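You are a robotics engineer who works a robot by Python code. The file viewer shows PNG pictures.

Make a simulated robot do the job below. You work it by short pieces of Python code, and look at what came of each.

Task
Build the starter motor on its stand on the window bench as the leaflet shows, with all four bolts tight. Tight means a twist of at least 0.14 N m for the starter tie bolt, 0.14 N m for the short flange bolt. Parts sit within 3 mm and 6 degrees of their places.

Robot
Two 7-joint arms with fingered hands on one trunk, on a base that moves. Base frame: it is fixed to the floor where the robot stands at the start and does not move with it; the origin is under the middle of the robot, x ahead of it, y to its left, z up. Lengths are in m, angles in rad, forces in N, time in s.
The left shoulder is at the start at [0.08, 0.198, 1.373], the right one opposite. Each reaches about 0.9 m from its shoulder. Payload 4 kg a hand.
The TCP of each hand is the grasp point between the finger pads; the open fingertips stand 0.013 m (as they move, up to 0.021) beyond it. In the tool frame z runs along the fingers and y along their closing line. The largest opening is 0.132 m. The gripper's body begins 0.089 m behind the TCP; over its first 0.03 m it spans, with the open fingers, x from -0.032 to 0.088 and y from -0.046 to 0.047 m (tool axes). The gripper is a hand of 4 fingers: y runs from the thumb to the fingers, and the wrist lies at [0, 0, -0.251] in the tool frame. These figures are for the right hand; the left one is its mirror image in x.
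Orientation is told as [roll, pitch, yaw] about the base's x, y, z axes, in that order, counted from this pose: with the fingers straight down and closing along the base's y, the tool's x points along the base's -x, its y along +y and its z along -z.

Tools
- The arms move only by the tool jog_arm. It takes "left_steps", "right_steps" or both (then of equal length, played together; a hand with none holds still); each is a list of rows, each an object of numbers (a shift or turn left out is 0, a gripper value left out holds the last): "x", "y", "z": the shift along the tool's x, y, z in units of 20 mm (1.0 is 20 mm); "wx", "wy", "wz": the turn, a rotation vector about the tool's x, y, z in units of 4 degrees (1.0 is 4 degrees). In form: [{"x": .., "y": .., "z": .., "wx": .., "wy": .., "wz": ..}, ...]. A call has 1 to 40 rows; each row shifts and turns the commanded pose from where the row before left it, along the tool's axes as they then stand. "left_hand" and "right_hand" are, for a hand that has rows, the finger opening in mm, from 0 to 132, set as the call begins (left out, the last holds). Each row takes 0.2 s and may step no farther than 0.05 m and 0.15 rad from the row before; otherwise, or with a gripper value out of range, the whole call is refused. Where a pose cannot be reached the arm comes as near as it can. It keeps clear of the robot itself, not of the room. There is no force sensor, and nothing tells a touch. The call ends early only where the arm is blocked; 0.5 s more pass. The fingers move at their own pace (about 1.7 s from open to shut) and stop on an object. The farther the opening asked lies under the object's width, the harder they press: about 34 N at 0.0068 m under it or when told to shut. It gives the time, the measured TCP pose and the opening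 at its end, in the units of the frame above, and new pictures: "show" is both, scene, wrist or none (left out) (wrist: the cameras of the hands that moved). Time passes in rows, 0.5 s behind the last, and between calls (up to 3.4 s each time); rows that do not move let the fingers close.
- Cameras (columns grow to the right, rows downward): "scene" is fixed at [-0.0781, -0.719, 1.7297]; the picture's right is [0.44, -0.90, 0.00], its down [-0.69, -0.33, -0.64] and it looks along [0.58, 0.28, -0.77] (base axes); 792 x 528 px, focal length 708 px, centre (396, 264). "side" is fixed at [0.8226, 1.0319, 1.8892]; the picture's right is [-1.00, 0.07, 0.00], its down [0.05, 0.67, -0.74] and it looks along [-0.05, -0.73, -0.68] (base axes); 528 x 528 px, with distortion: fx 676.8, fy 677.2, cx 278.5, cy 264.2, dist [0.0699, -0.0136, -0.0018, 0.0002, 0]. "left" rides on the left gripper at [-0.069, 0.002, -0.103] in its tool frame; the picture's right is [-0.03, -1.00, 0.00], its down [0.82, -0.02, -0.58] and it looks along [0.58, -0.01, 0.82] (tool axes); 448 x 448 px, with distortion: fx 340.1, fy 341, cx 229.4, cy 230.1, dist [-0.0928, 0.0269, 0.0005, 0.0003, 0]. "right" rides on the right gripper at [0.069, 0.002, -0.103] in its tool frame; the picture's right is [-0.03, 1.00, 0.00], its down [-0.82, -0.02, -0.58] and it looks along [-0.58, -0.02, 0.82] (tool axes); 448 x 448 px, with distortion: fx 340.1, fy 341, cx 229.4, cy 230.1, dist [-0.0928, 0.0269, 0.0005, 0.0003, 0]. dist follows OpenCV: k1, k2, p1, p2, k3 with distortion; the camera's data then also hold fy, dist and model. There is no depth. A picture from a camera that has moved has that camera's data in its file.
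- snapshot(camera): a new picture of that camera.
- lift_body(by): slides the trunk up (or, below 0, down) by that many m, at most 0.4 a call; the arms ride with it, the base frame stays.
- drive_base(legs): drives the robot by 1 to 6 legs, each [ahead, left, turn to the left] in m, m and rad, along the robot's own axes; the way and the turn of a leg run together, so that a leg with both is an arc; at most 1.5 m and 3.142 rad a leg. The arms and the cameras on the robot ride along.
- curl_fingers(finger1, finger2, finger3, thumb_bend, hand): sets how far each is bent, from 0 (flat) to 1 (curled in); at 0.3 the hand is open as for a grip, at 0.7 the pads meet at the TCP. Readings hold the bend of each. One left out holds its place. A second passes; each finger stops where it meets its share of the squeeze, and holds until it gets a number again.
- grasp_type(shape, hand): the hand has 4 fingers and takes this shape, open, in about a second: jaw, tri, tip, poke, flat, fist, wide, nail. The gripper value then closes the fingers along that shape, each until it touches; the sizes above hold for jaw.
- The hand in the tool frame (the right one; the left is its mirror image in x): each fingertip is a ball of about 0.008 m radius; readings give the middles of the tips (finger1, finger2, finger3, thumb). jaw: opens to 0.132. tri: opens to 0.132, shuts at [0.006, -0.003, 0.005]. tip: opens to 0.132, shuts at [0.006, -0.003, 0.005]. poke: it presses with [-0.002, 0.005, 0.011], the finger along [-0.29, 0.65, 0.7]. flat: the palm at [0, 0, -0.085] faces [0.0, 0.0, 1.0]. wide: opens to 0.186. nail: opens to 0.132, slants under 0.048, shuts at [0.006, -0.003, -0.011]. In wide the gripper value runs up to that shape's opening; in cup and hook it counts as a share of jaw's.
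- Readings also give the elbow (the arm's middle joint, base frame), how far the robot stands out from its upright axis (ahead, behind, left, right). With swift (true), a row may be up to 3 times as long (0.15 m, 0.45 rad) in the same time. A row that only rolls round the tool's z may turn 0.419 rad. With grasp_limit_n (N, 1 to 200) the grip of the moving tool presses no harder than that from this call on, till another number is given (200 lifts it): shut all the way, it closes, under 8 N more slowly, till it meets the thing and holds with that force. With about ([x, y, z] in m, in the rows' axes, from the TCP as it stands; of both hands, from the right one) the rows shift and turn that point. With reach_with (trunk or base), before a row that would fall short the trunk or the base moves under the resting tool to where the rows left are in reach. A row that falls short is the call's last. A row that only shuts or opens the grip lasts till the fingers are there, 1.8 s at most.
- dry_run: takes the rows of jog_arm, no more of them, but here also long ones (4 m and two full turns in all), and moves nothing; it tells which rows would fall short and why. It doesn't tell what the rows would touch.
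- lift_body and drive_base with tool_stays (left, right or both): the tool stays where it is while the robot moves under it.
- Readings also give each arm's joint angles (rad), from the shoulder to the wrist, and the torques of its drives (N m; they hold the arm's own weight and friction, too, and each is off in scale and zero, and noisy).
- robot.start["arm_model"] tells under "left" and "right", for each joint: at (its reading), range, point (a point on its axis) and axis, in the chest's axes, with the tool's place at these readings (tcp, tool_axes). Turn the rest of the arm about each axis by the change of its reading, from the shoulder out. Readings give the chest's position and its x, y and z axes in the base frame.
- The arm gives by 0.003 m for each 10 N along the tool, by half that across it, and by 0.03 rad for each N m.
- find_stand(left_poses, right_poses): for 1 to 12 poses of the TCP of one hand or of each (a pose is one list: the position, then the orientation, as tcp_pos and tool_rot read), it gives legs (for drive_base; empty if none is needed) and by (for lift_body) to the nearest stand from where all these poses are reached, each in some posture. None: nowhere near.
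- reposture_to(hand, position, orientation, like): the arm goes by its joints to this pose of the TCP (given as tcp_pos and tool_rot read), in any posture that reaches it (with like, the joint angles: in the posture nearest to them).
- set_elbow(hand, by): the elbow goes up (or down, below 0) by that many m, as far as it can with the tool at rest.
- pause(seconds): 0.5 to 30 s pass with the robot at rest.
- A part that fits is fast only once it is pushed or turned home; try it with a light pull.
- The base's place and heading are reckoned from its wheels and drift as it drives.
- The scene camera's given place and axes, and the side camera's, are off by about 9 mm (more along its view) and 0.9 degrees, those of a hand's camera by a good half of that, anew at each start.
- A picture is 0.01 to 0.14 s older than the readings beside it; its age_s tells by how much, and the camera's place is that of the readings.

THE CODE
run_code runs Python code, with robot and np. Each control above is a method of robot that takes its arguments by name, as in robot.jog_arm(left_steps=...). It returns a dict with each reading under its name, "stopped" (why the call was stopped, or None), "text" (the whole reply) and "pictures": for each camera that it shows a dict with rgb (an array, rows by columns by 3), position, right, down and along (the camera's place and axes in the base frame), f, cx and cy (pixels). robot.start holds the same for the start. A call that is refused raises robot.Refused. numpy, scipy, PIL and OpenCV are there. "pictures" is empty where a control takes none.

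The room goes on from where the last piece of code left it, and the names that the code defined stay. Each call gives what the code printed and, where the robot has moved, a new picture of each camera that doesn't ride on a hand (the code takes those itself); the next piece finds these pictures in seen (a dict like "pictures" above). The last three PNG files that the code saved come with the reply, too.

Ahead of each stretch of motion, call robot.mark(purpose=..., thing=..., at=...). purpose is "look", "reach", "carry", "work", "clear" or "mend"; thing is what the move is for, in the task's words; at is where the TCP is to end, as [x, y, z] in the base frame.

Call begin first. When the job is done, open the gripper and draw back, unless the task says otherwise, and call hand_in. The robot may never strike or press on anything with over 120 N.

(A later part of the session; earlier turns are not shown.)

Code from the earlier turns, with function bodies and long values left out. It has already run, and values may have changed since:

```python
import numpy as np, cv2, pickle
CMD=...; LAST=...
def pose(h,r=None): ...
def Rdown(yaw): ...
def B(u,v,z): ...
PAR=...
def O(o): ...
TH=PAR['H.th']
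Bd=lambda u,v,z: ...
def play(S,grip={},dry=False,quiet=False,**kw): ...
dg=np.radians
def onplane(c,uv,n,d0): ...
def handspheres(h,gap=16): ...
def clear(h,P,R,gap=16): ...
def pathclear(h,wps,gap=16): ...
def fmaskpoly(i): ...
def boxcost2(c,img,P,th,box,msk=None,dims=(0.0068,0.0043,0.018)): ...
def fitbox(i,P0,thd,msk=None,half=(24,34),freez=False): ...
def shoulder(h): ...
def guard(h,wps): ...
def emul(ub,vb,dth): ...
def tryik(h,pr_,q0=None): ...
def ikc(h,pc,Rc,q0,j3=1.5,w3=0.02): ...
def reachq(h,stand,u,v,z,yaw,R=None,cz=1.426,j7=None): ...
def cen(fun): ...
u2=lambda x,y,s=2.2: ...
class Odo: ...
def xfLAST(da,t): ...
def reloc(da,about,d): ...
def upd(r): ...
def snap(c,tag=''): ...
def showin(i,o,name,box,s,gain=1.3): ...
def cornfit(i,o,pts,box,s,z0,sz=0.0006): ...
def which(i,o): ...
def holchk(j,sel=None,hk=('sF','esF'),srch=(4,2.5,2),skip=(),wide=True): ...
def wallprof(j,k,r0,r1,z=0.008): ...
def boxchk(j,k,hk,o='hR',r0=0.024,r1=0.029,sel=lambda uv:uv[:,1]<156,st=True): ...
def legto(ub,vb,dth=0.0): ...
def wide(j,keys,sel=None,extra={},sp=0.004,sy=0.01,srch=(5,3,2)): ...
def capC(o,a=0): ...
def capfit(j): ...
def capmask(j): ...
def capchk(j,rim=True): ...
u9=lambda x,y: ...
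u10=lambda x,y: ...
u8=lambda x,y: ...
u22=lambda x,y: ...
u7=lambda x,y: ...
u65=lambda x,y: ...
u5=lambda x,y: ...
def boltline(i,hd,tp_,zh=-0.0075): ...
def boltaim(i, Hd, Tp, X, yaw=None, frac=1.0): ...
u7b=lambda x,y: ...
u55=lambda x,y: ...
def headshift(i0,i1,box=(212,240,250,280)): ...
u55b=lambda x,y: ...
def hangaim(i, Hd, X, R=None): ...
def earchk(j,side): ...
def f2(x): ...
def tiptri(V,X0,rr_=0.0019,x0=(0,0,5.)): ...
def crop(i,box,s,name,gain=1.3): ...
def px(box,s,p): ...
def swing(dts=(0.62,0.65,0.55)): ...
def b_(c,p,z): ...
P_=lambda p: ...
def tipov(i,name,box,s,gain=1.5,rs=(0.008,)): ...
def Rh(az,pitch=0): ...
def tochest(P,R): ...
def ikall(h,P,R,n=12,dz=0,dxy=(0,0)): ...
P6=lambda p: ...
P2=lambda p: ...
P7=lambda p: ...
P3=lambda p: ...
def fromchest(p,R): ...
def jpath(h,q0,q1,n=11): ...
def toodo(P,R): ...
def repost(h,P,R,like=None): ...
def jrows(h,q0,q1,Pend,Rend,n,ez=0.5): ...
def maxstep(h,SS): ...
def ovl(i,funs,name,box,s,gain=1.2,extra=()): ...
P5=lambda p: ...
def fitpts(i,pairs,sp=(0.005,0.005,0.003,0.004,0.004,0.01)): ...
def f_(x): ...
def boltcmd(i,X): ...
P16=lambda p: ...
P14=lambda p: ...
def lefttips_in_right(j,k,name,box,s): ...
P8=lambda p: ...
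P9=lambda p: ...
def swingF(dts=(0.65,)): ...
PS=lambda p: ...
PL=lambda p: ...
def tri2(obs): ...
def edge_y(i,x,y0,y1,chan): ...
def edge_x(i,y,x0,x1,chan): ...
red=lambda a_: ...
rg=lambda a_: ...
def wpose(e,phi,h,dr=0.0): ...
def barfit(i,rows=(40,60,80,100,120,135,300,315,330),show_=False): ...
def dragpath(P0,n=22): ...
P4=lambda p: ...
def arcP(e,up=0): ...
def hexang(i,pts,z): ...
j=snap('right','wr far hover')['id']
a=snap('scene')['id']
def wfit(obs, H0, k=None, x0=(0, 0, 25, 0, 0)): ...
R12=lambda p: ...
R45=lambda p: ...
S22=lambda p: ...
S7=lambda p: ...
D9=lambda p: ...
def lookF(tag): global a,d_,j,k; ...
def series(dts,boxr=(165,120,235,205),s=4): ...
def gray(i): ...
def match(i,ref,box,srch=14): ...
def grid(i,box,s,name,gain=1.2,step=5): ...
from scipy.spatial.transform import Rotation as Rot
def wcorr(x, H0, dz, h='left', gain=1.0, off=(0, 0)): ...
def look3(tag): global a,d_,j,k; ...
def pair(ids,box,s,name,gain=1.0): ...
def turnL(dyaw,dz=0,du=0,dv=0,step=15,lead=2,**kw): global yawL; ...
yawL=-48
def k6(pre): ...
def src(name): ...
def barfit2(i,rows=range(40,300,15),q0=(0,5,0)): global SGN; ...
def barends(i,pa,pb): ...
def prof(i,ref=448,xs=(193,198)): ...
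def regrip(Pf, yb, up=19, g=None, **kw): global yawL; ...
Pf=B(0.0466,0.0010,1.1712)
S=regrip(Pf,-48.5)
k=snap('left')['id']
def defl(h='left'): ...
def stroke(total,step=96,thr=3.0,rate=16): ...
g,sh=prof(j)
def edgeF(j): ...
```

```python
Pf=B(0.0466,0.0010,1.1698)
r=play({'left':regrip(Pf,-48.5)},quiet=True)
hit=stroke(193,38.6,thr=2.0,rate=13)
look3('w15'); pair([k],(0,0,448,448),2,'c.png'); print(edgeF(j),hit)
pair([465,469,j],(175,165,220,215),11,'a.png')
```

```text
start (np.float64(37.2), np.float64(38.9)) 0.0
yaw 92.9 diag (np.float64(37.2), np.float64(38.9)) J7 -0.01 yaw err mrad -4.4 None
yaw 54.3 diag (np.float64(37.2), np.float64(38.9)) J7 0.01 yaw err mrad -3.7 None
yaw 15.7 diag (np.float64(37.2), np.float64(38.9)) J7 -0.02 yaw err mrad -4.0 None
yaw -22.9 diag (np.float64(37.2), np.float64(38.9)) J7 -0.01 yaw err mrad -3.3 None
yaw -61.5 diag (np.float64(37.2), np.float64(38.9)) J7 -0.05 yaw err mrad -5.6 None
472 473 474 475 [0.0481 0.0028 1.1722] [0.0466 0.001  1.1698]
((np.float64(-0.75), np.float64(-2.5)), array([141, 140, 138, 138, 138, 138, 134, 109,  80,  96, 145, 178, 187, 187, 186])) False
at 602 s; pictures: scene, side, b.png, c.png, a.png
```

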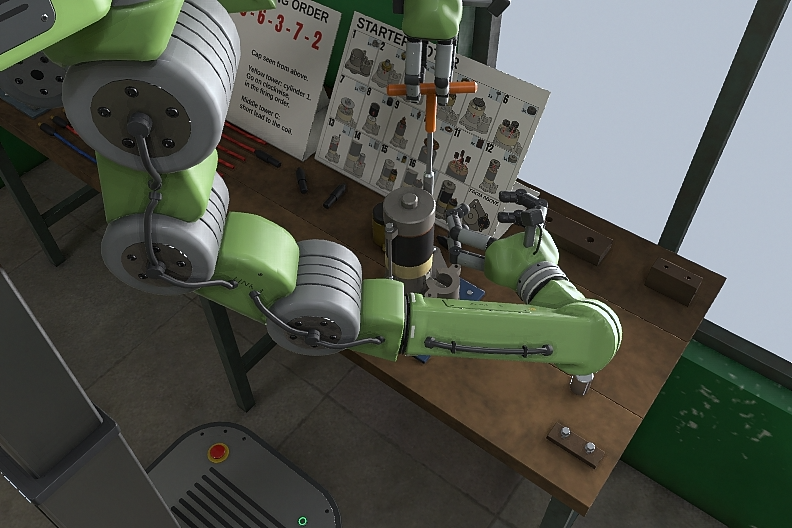

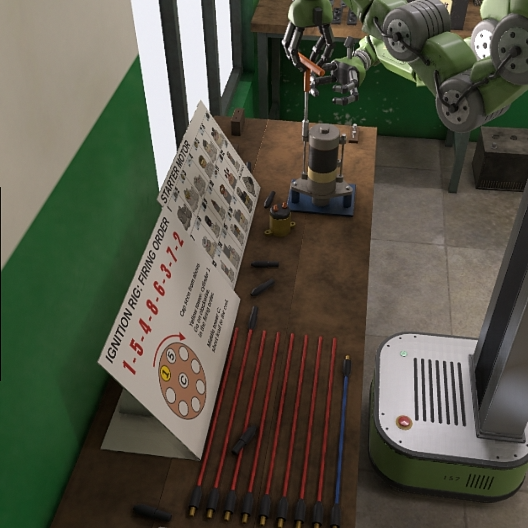

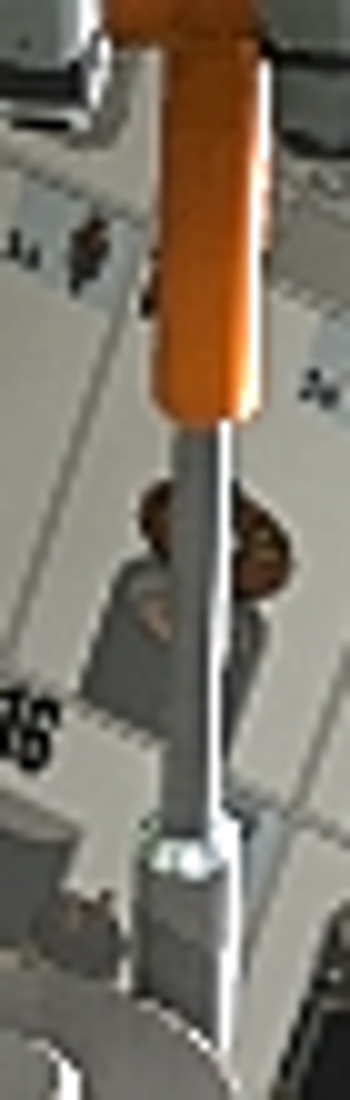

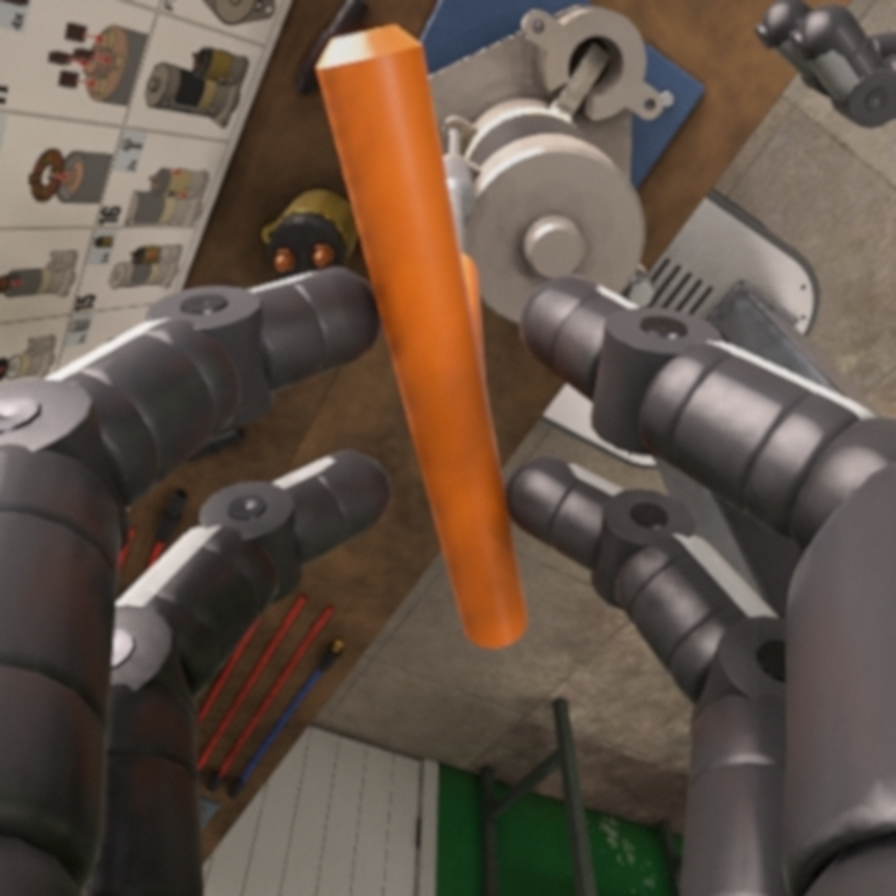

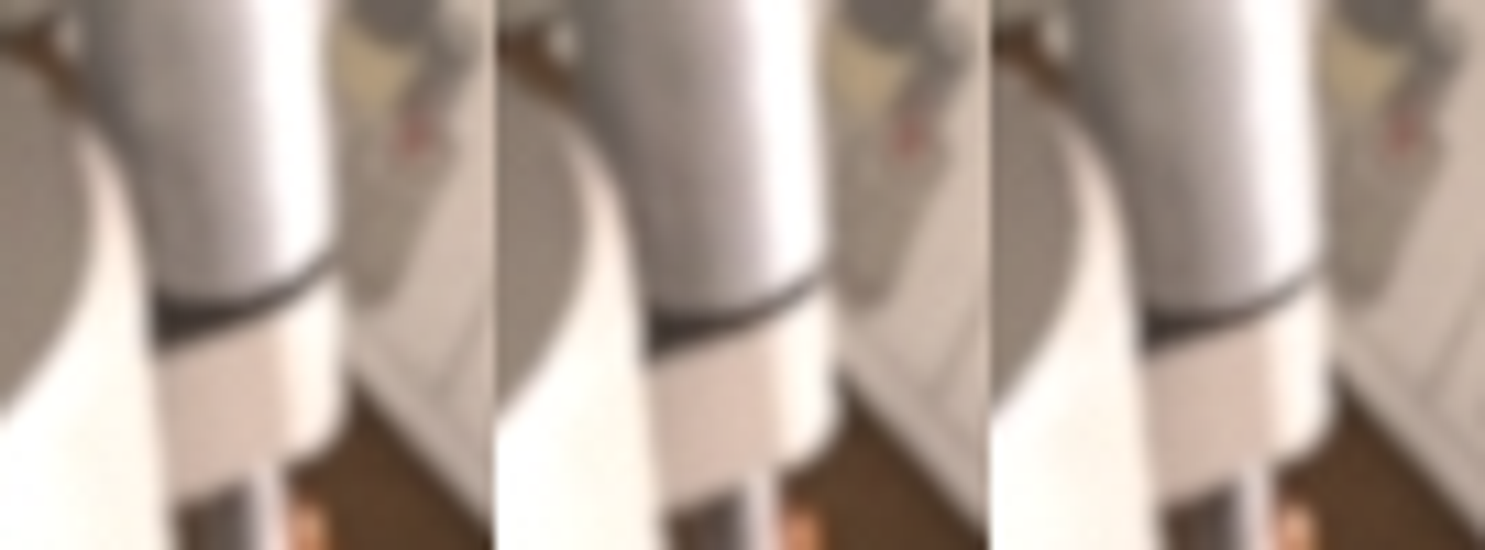

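```python
Pf=B(0.0466,0.0010,1.1692)
r=play({'left':regrip(Pf,-48.5)},quiet=True)
hit=stroke(193,38.6,thr=2.0,rate=13)
look3('w16'); pair([k],(0,0,448,448),2,'c.png'); print(edgeF(j),hit)
pair([469,473,j],(175,165,220,215),11,'a.png'); print(LAST['trunk travel left (down, up)'],LAST['left_joint angles'])
```

```text
start (np.float64(37.2), np.float64(38.9)) 0.03
yaw 92.9 diag (np.float64(37.2), np.float64(38.9)) J7 -0.03 yaw err mrad -2.4 None
yaw 54.3 diag (np.float64(37.2), np.float64(38.9)) J7 -0.02 yaw err mrad -5.7 None
yaw 15.7 diag (np.float64(37.2), np.float64(38.9)) J7 -0.09 yaw err mrad -6.0 None
yaw -22.9 diag (np.float64(37.2), np.float64(38.9)) J7 -0.03 yaw err mrad -3.3 None
yaw -61.5 diag (np.float64(37.2), np.float64(38.9)) J7 -0.04 yaw err mrad -3.6 None
476 477 478 479 [0.047  0.0036 1.1706] [0.0466 0.001  1.1692]
((np.float64(-0.75), np.float64(-2.5)), array([137, 135, 134, 133, 132, 131, 129, 116,  97, 109, 150, 179, 187, 187, 186])) False
[-0.826, 0.014] [-0.761, 0.586, 1.187, 0.178, 2.128, 2.541, -2.901]
at 611 s; pictures: scene, side, b.png, c.png, a.png
```

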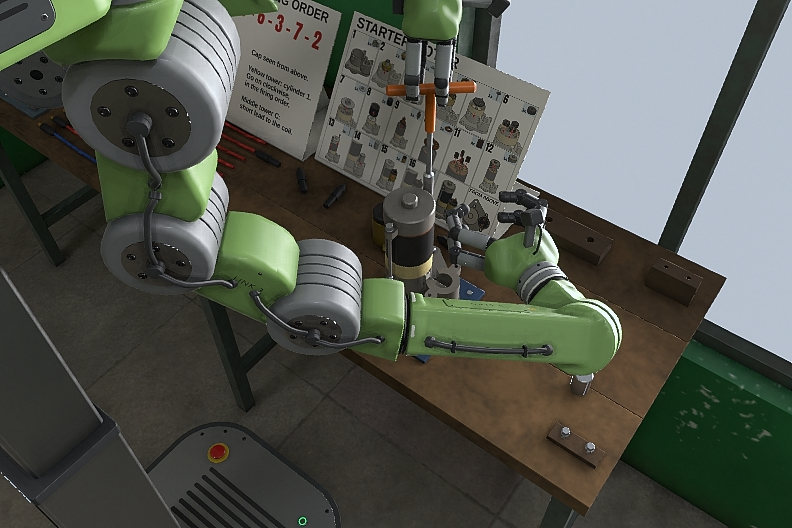

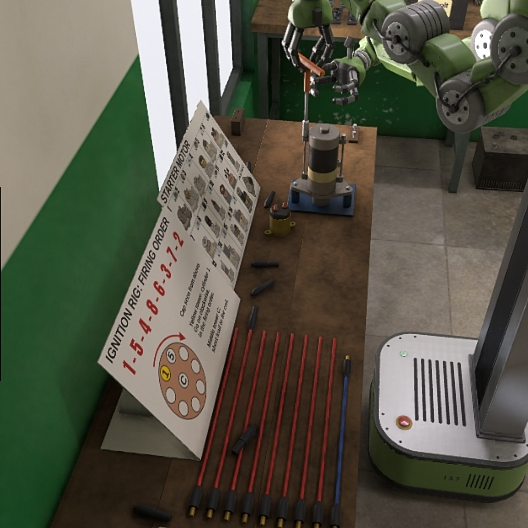

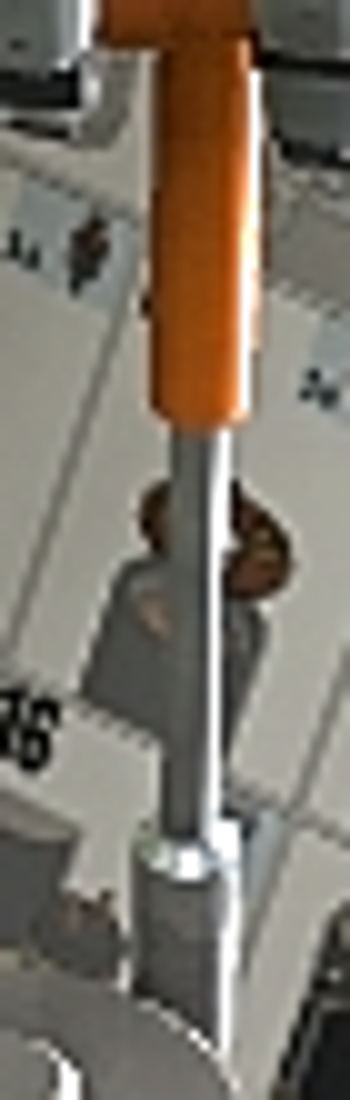

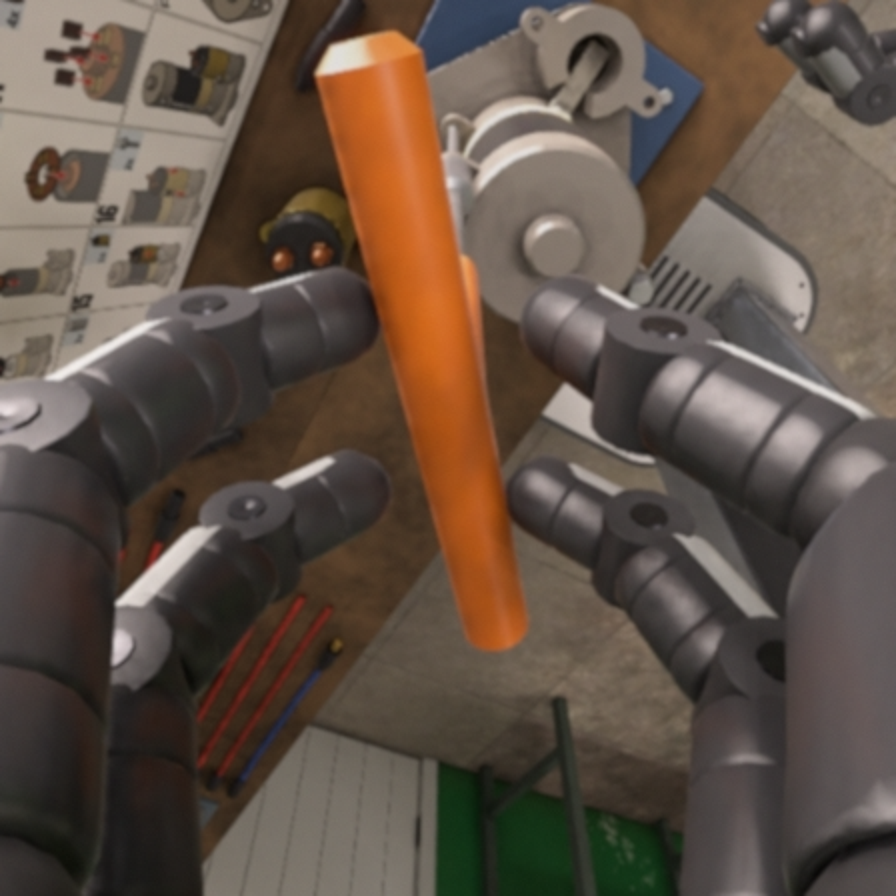

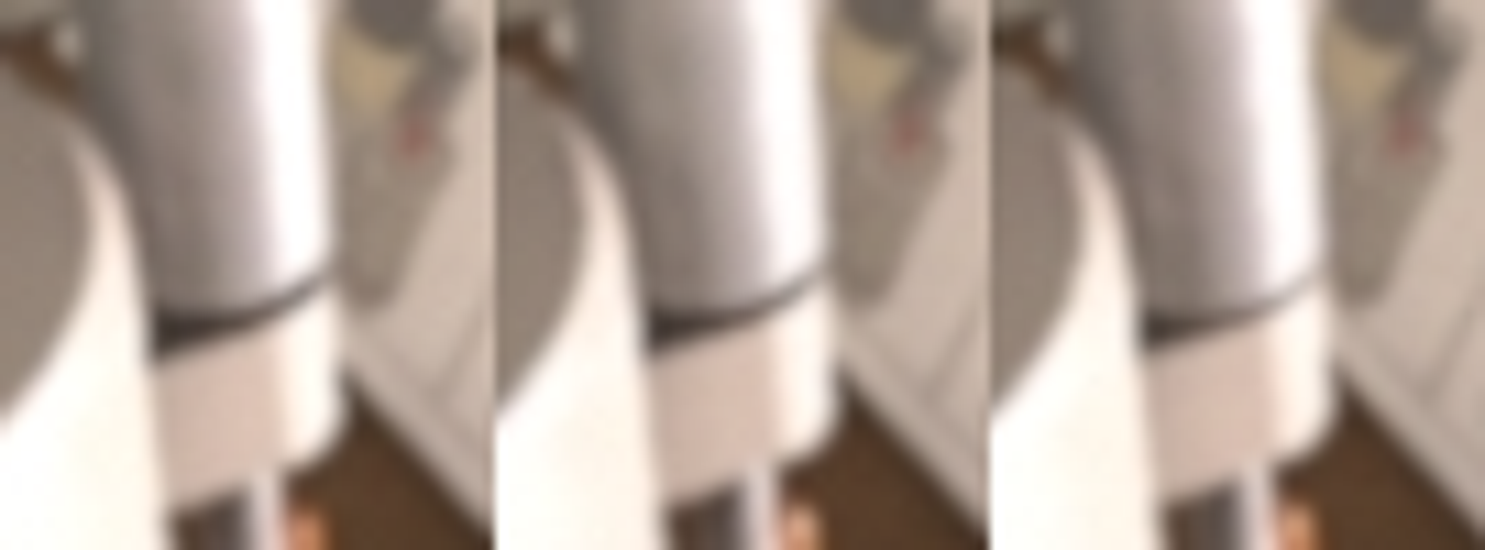

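```python
def stroke(total,step=96,thr=2.0,rate=16,tq=0.13):
    d0=defl(); print('start',d0,LAST['left_joint torques'][6]); done=0
    while done<total-0.1:
        s=min(step,total-done); turnL(-s,step=rate,quiet=True); done+=s
        d=defl(); T=LAST['left_joint torques'][6]; print('yaw',round(yawL,1),'diag',float(d[0]),float(d[1]),'J7',T,'yaw err mrad',round(1000*Rot.from_matrix(pose('left')[1]@CMD['left'][1].T).as_rotvec()[2],1),LAST['stopped'])
        if max(d)-np.mean(d0)>thr or LAST['stopped'] or abs(T)>tq: return True
    return False
Pf=B(0.0466,0.0005,1.1688)
r=play({'left':regrip(Pf,-48.5)},quiet=True)
hit=stroke(193,32.2,thr=2.0,rate=11)
look3('w17'); pair([k],(0,0,448,448),2,'c.png'); print(edgeF(j),hit)
pair([473,477,j],(175,165,220,215),11,'a.png'); print(LAST['left_fingertips'],LAST['left_joint angles'])
```

```text
start (np.float64(37.2), np.float64(38.9)) -0.03
yaw 99.3 diag 37.2 38.9 J7 -0.05 yaw err mrad -4.1 None
yaw 67.1 diag 37.2 38.9 J7 0.0 yaw err mrad -7.1 None
yaw 34.9 diag 37.2 38.9 J7 -0.01 yaw err mrad -6.1 None
yaw 2.7 diag 37.2 38.9 J7 -0.01 yaw err mrad -5.1 None
yaw -29.5 diag 37.2 38.9 J7 0.0 yaw err mrad -7.1 None
yaw -61.5 diag 37.2 38.9 J7 -0.08 yaw err mrad -7.6 None
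480 481 482 483 [0.0473 0.0017 1.1705] [0.0466 0.0005 1.1688]
((np.float64(-0.75), np.float64(-2.5)), array([141, 139, 138, 137, 137, 136, 135, 127, 111, 117, 154, 182, 188, 187, 187])) False
[[-0.0181, 0.0189, 0.0054], [0.018, 0.0188, 0.0061], [0.0177, -0.0183, 0.005], [-0.0179, -0.0201, 0.0044]] [-0.764, 0.6, 1.201, 0.145, 2.138, 2.524, -2.887]
at 621 s; pictures: scene, side, b.png, c.png, a.png
```

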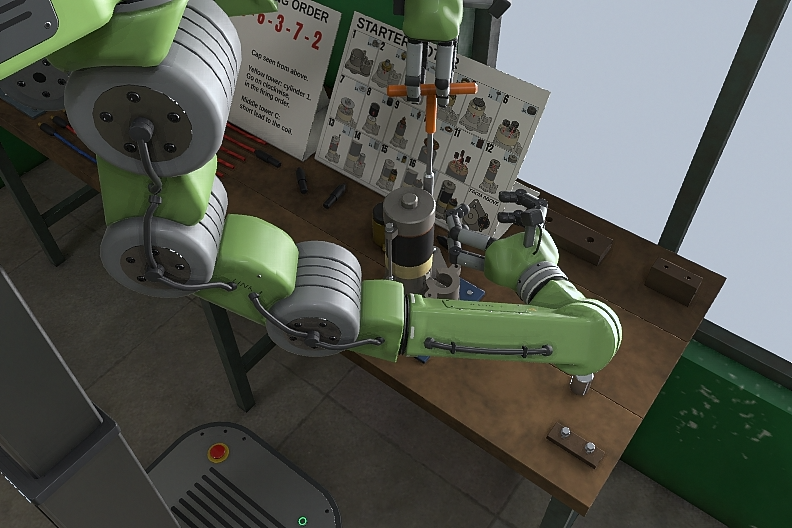

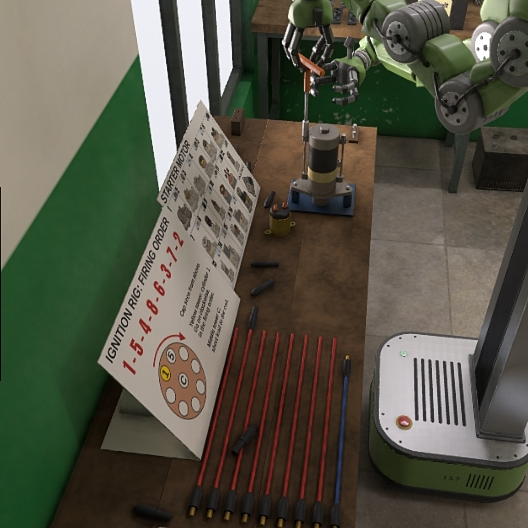

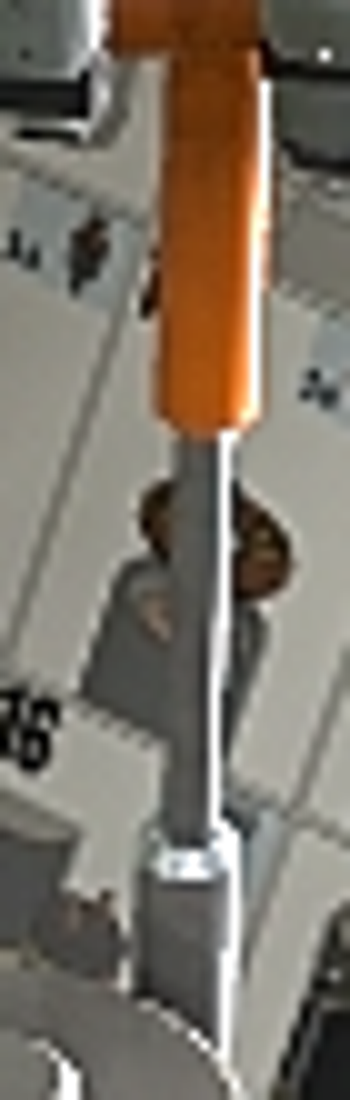

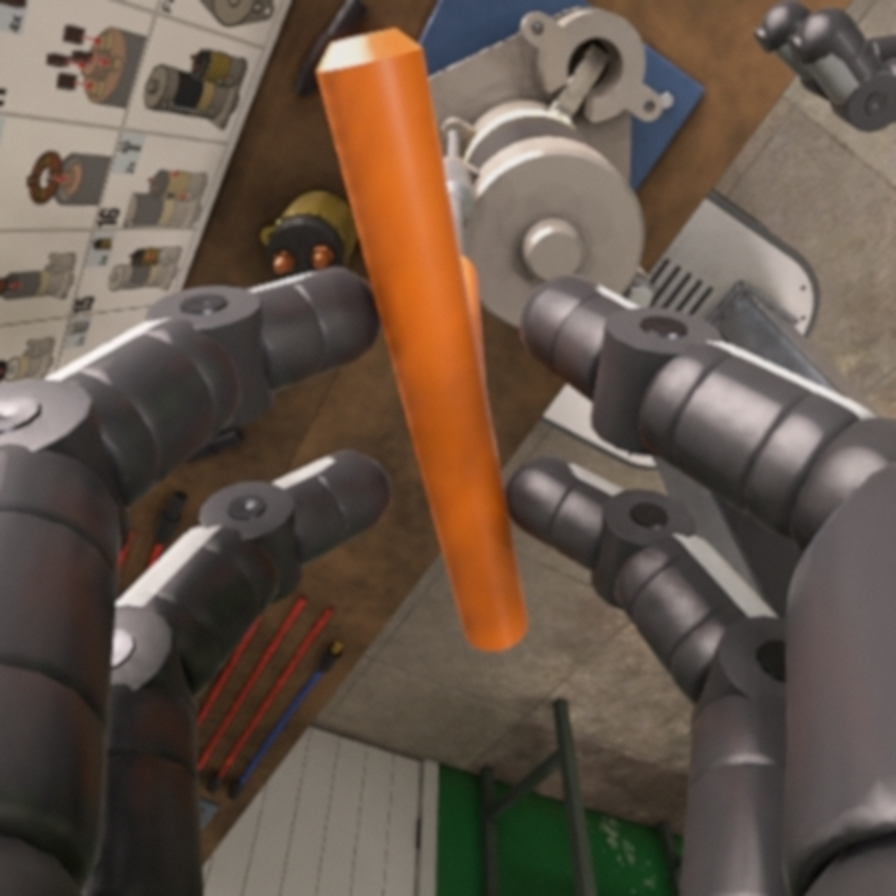

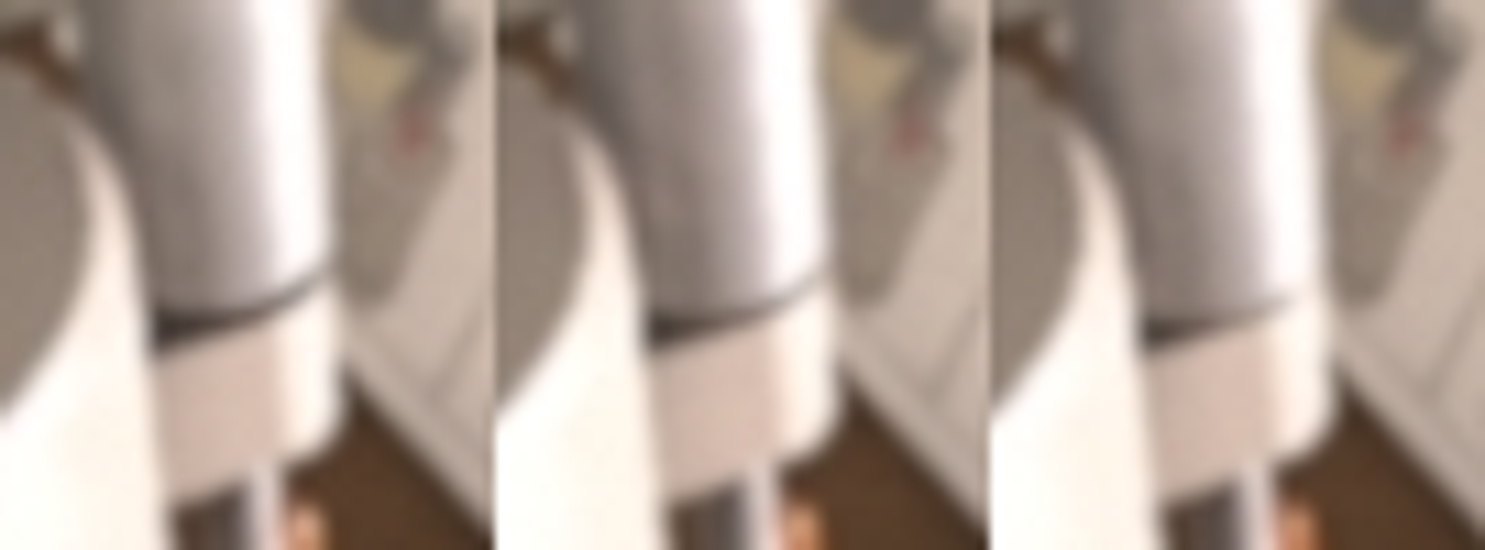

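```python
Pf=B(0.0466,0.0005,1.1683)
r=play({'left':regrip(Pf,-48.5)},quiet=True)
hit=stroke(193,32.2,thr=2.0,rate=11)
look3('w18'); pair([k],(0,0,448,448),2,'c.png'); print(edgeF(j),hit)
pair([477,481,j],(175,165,220,215),11,'a.png'); print(LAST['left_fingertips'],LAST['left_joint angles'])
```

```text
start (np.float64(37.2), np.float64(38.9)) -0.06
yaw 99.3 diag 37.2 38.9 J7 -0.02 yaw err mrad -3.1 None
yaw 67.1 diag 37.2 38.9 J7 -0.02 yaw err mrad -5.1 None
yaw 34.9 diag 37.2 38.9 J7 -0.07 yaw err mrad -3.1 None
yaw 2.7 diag 37.2 38.9 J7 -0.03 yaw err mrad -6.1 None
yaw -29.5 diag 37.2 38.9 J7 0.0 yaw err mrad -5.1 None
yaw -61.5 diag 38.8 38.9 J7 -0.06 yaw err mrad -5.6 None
484 485 486 487 [0.0476 0.0022 1.1704] [0.0466 0.0005 1.1683]
((np.float64(-0.75), np.float64(-2.5)), array([139, 136, 134, 133, 132, 132, 132, 130, 122, 123, 149, 177, 186, 187, 186])) False
[[-0.0181, 0.0189, 0.0054], [0.018, 0.0188, 0.0061], [0.0184, -0.0199, 0.0064], [-0.0179, -0.0201, 0.0044]] [-0.761, 0.625, 1.257, 0.019, 2.211, 2.433, -2.82]
at 631 s; pictures: scene, side, b.png, c.png, a.png
```

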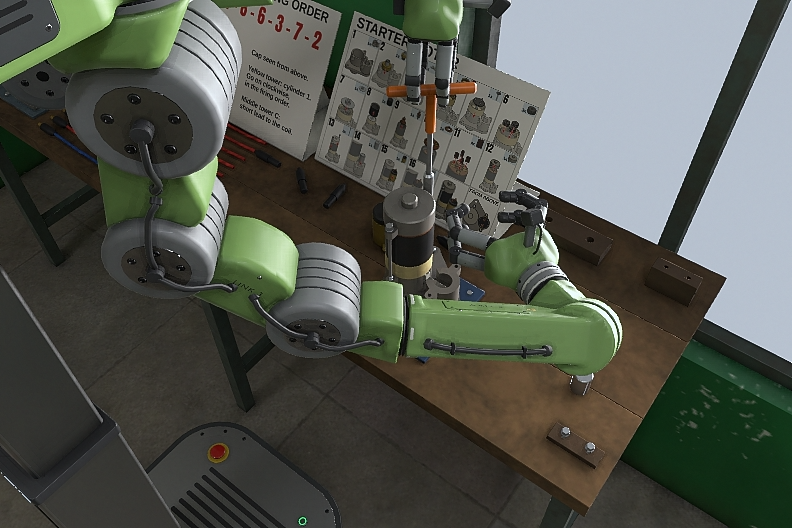

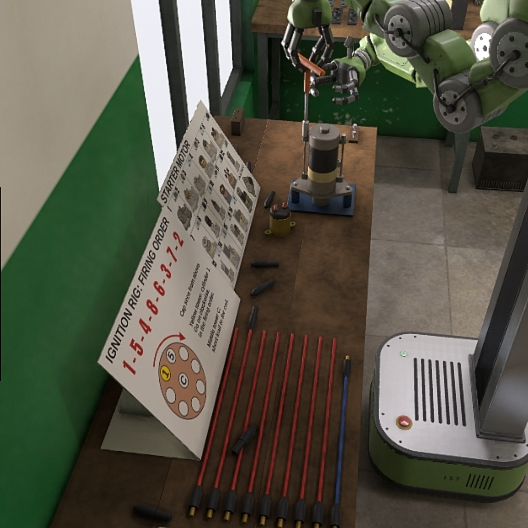

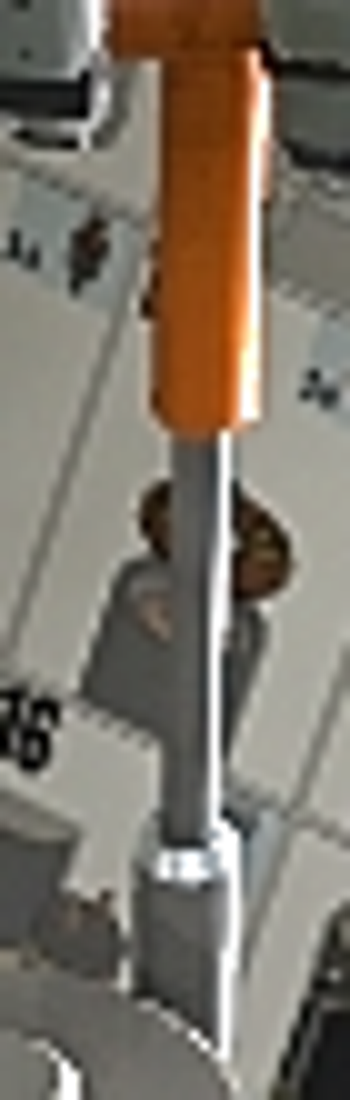

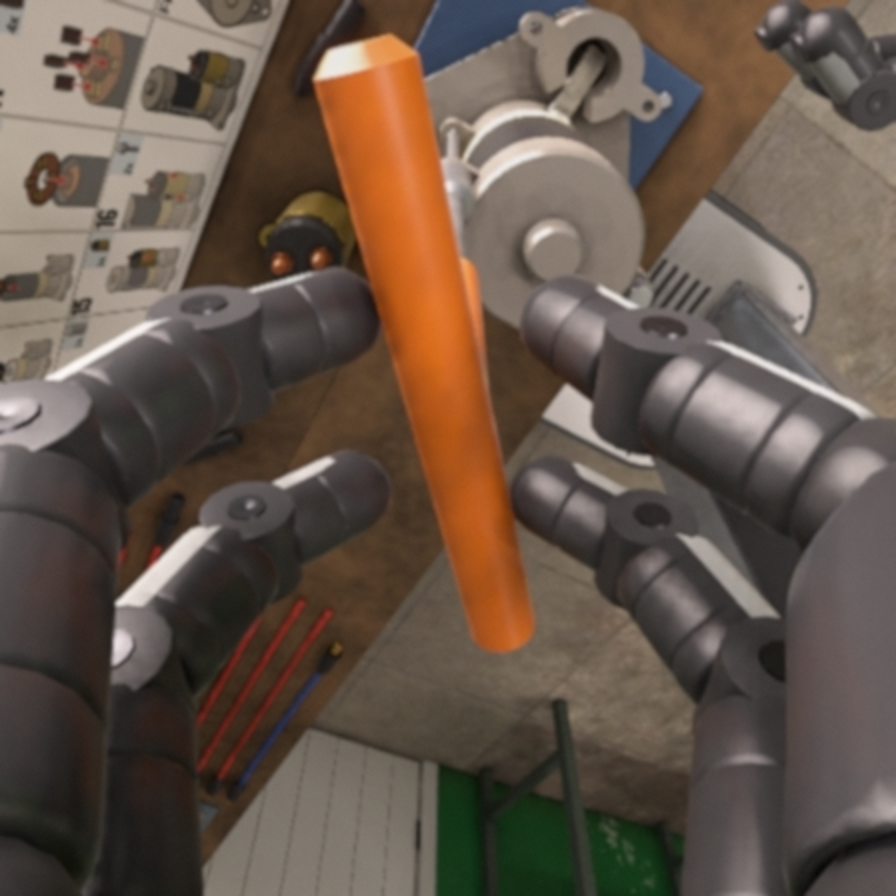

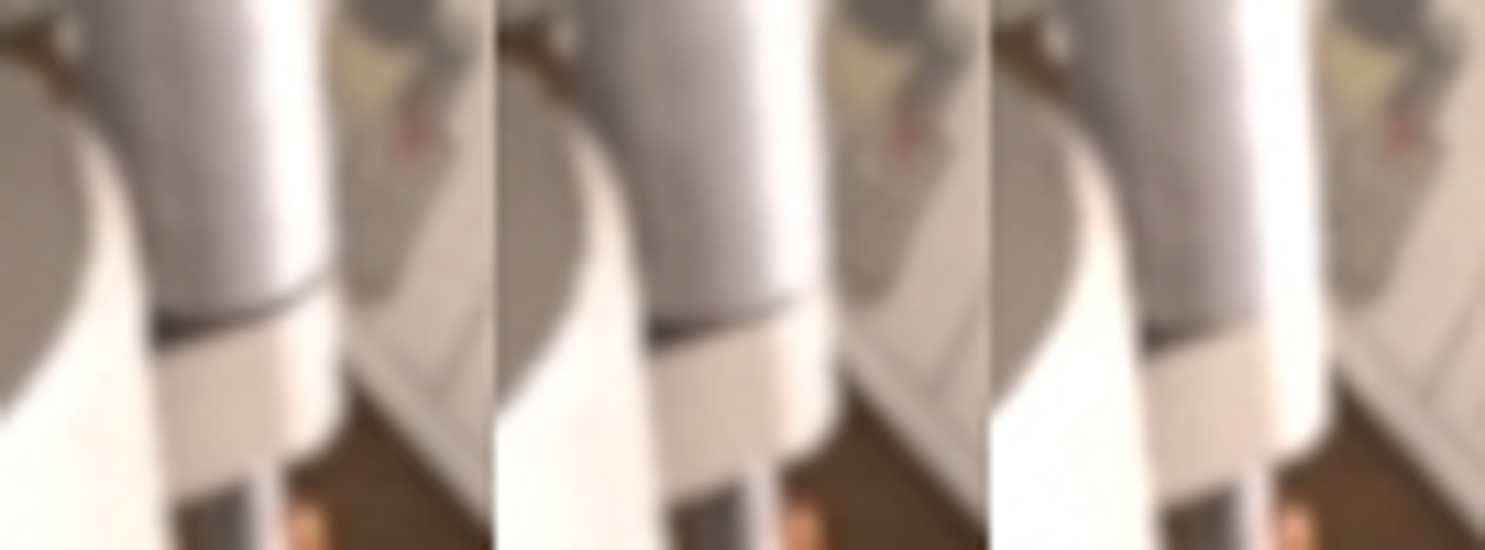

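```python
Pf=B(0.0466,0.0005,1.168)
robot.mark(purpose='work',thing='tighten the far tie bolt',at=list(Pf))
r=play({'left':regrip(Pf,-47)},quiet=True)
print(LAST['left_fingertips'])
turnL(-14,step=7,quiet=True)
hit=stroke(96,12,thr=4.5,rate=6,tq=0.24)
look3('w19'); pair([k],(0,0,448,448),2,'c.png'); print(edgeF(j),hit)
pair([481,485,j],(175,165,220,215),11,'a.png'); print(LAST['left_fingertips'],LAST['left_joint angles'],LAST['left_joint torques'])
```

```text
[[-0.0181, 0.0189, 0.0054], [0.018, 0.0188, 0.0061], [0.0185, -0.0184, 0.0065], [-0.0179, -0.0201, 0.0044]]
start (np.float64(37.3), np.float64(38.9)) -0.01
yaw 107 diag 37.3 38.9 J7 -0.06 yaw err mrad 1.5 None
yaw 95 diag 37.6 38.9 J7 -0.02 yaw err mrad -5.0 None
yaw 83 diag 37.3 38.9 J7 -0.04 yaw err mrad -1.6 None
yaw 71 diag 38.3 38.9 J7 0.01 yaw err mrad -1.1 None
yaw 59 diag 38.0 38.9 J7 -0.05 yaw err mrad -3.7 None
yaw 47 diag 38.0 38.9 J7 -0.06 yaw err mrad -2.3 None
yaw 35 diag 38.8 38.9 J7 -0.08 yaw err mrad 4.2 None
yaw 23 diag 38.3 38.9 J7 -0.04 yaw err mrad 0.6 None
488 489 490 491 [0.0465 0.002  1.17  ] [0.0466 0.0005 1.168 ]
((np.float64(-0.75), np.float64(-2.0)), array([139, 138, 137, 137, 137, 136, 134, 130, 126, 132, 156, 177, 183, 184, 186])) False
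[[-0.018, 0.0192, 0.0049], [0.018, 0.0188, 0.0061], [0.0184, -0.0191, 0.0046], [-0.0179, -0.0201, 0.0044]] [-0.764, 0.62, 1.248, 0.042, 2.19, 2.45, -1.353] [-1.12, 14.92, 13.24, 5.79, -0.03, -0.04, -0.04]
at 642 s; pictures: scene, side, b.png, c.png, a.png
```

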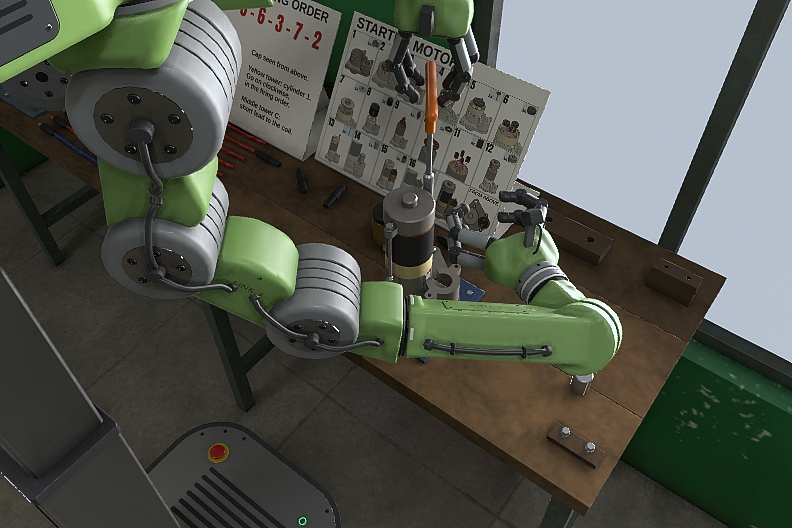

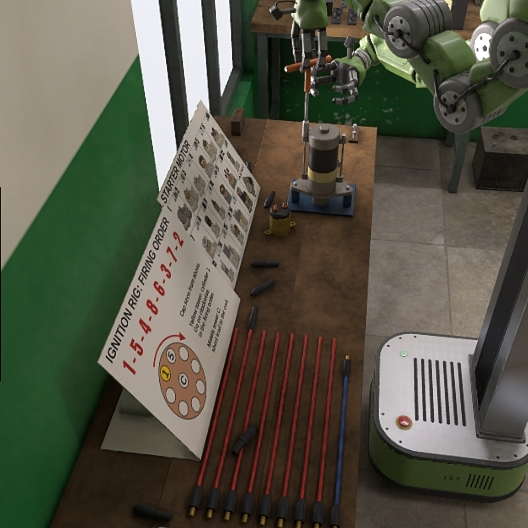

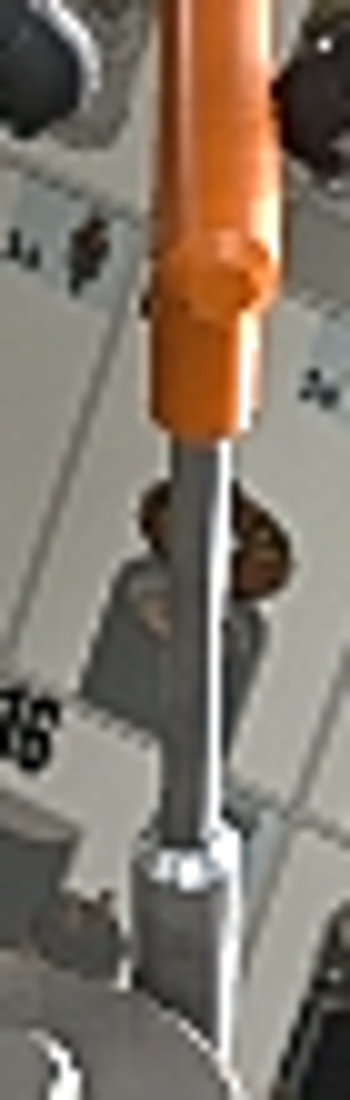

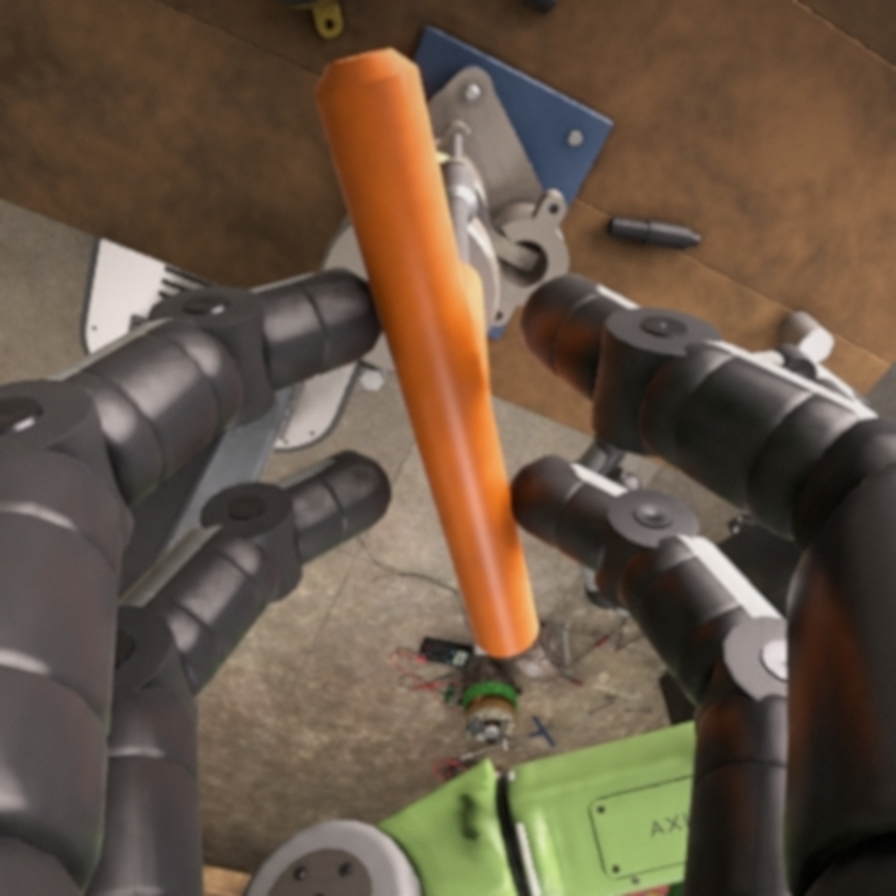

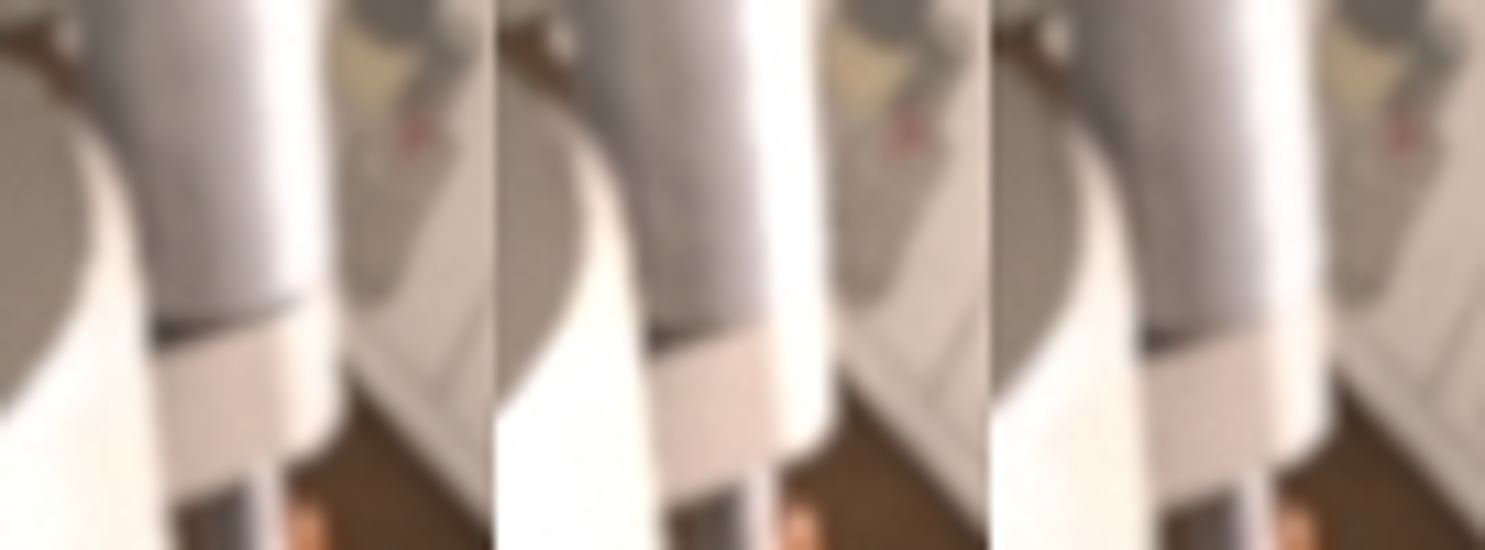

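```python
hit=stroke(86,21.5,thr=4.5,rate=8,tq=0.24)
look3('w20'); pair([k],(0,0,448,448),2,'c.png'); print(edgeF(j),hit)
pair([485,489,j],(175,165,220,215),11,'a.png'); print(LAST['left_fingertips'],LAST['left_joint angles'],LAST['left_joint torques'])
```

```text
start (np.float64(38.3), np.float64(38.9)) -0.04
yaw 1.5 diag 38.7 38.9 J7 -0.01 yaw err mrad -0.1 None
yaw -20.0 diag 37.6 38.9 J7 -0.1 yaw err mrad -5.9 None
yaw -41.5 diag 38.4 38.9 J7 -0.05 yaw err mrad -1.7 None
yaw -63.0 diag 38.4 38.9 J7 -0.13 yaw err mrad -0.4 None
492 493 494 495 [0.0464 0.0032 1.1707] [0.0466 0.0005 1.168 ]
((np.float64(-1.0), np.float64(-1.75)), array([135, 134, 133, 132, 131, 130, 128, 127, 122, 125, 151, 179, 186, 186, 186])) False
[[-0.0187, 0.0189, 0.0045], [0.018, 0.0188, 0.0061], [0.0183, -0.0195, 0.0049], [-0.0179, -0.0201, 0.0044]] [-0.763, 0.62, 1.262, 0.019, 2.208, 2.435, -2.841] [-1.28, 14.44, 12.81, 5.35, 0.02, 0.01, -0.13]
at 646 s; pictures: scene, side, b.png, c.png, a.png
```

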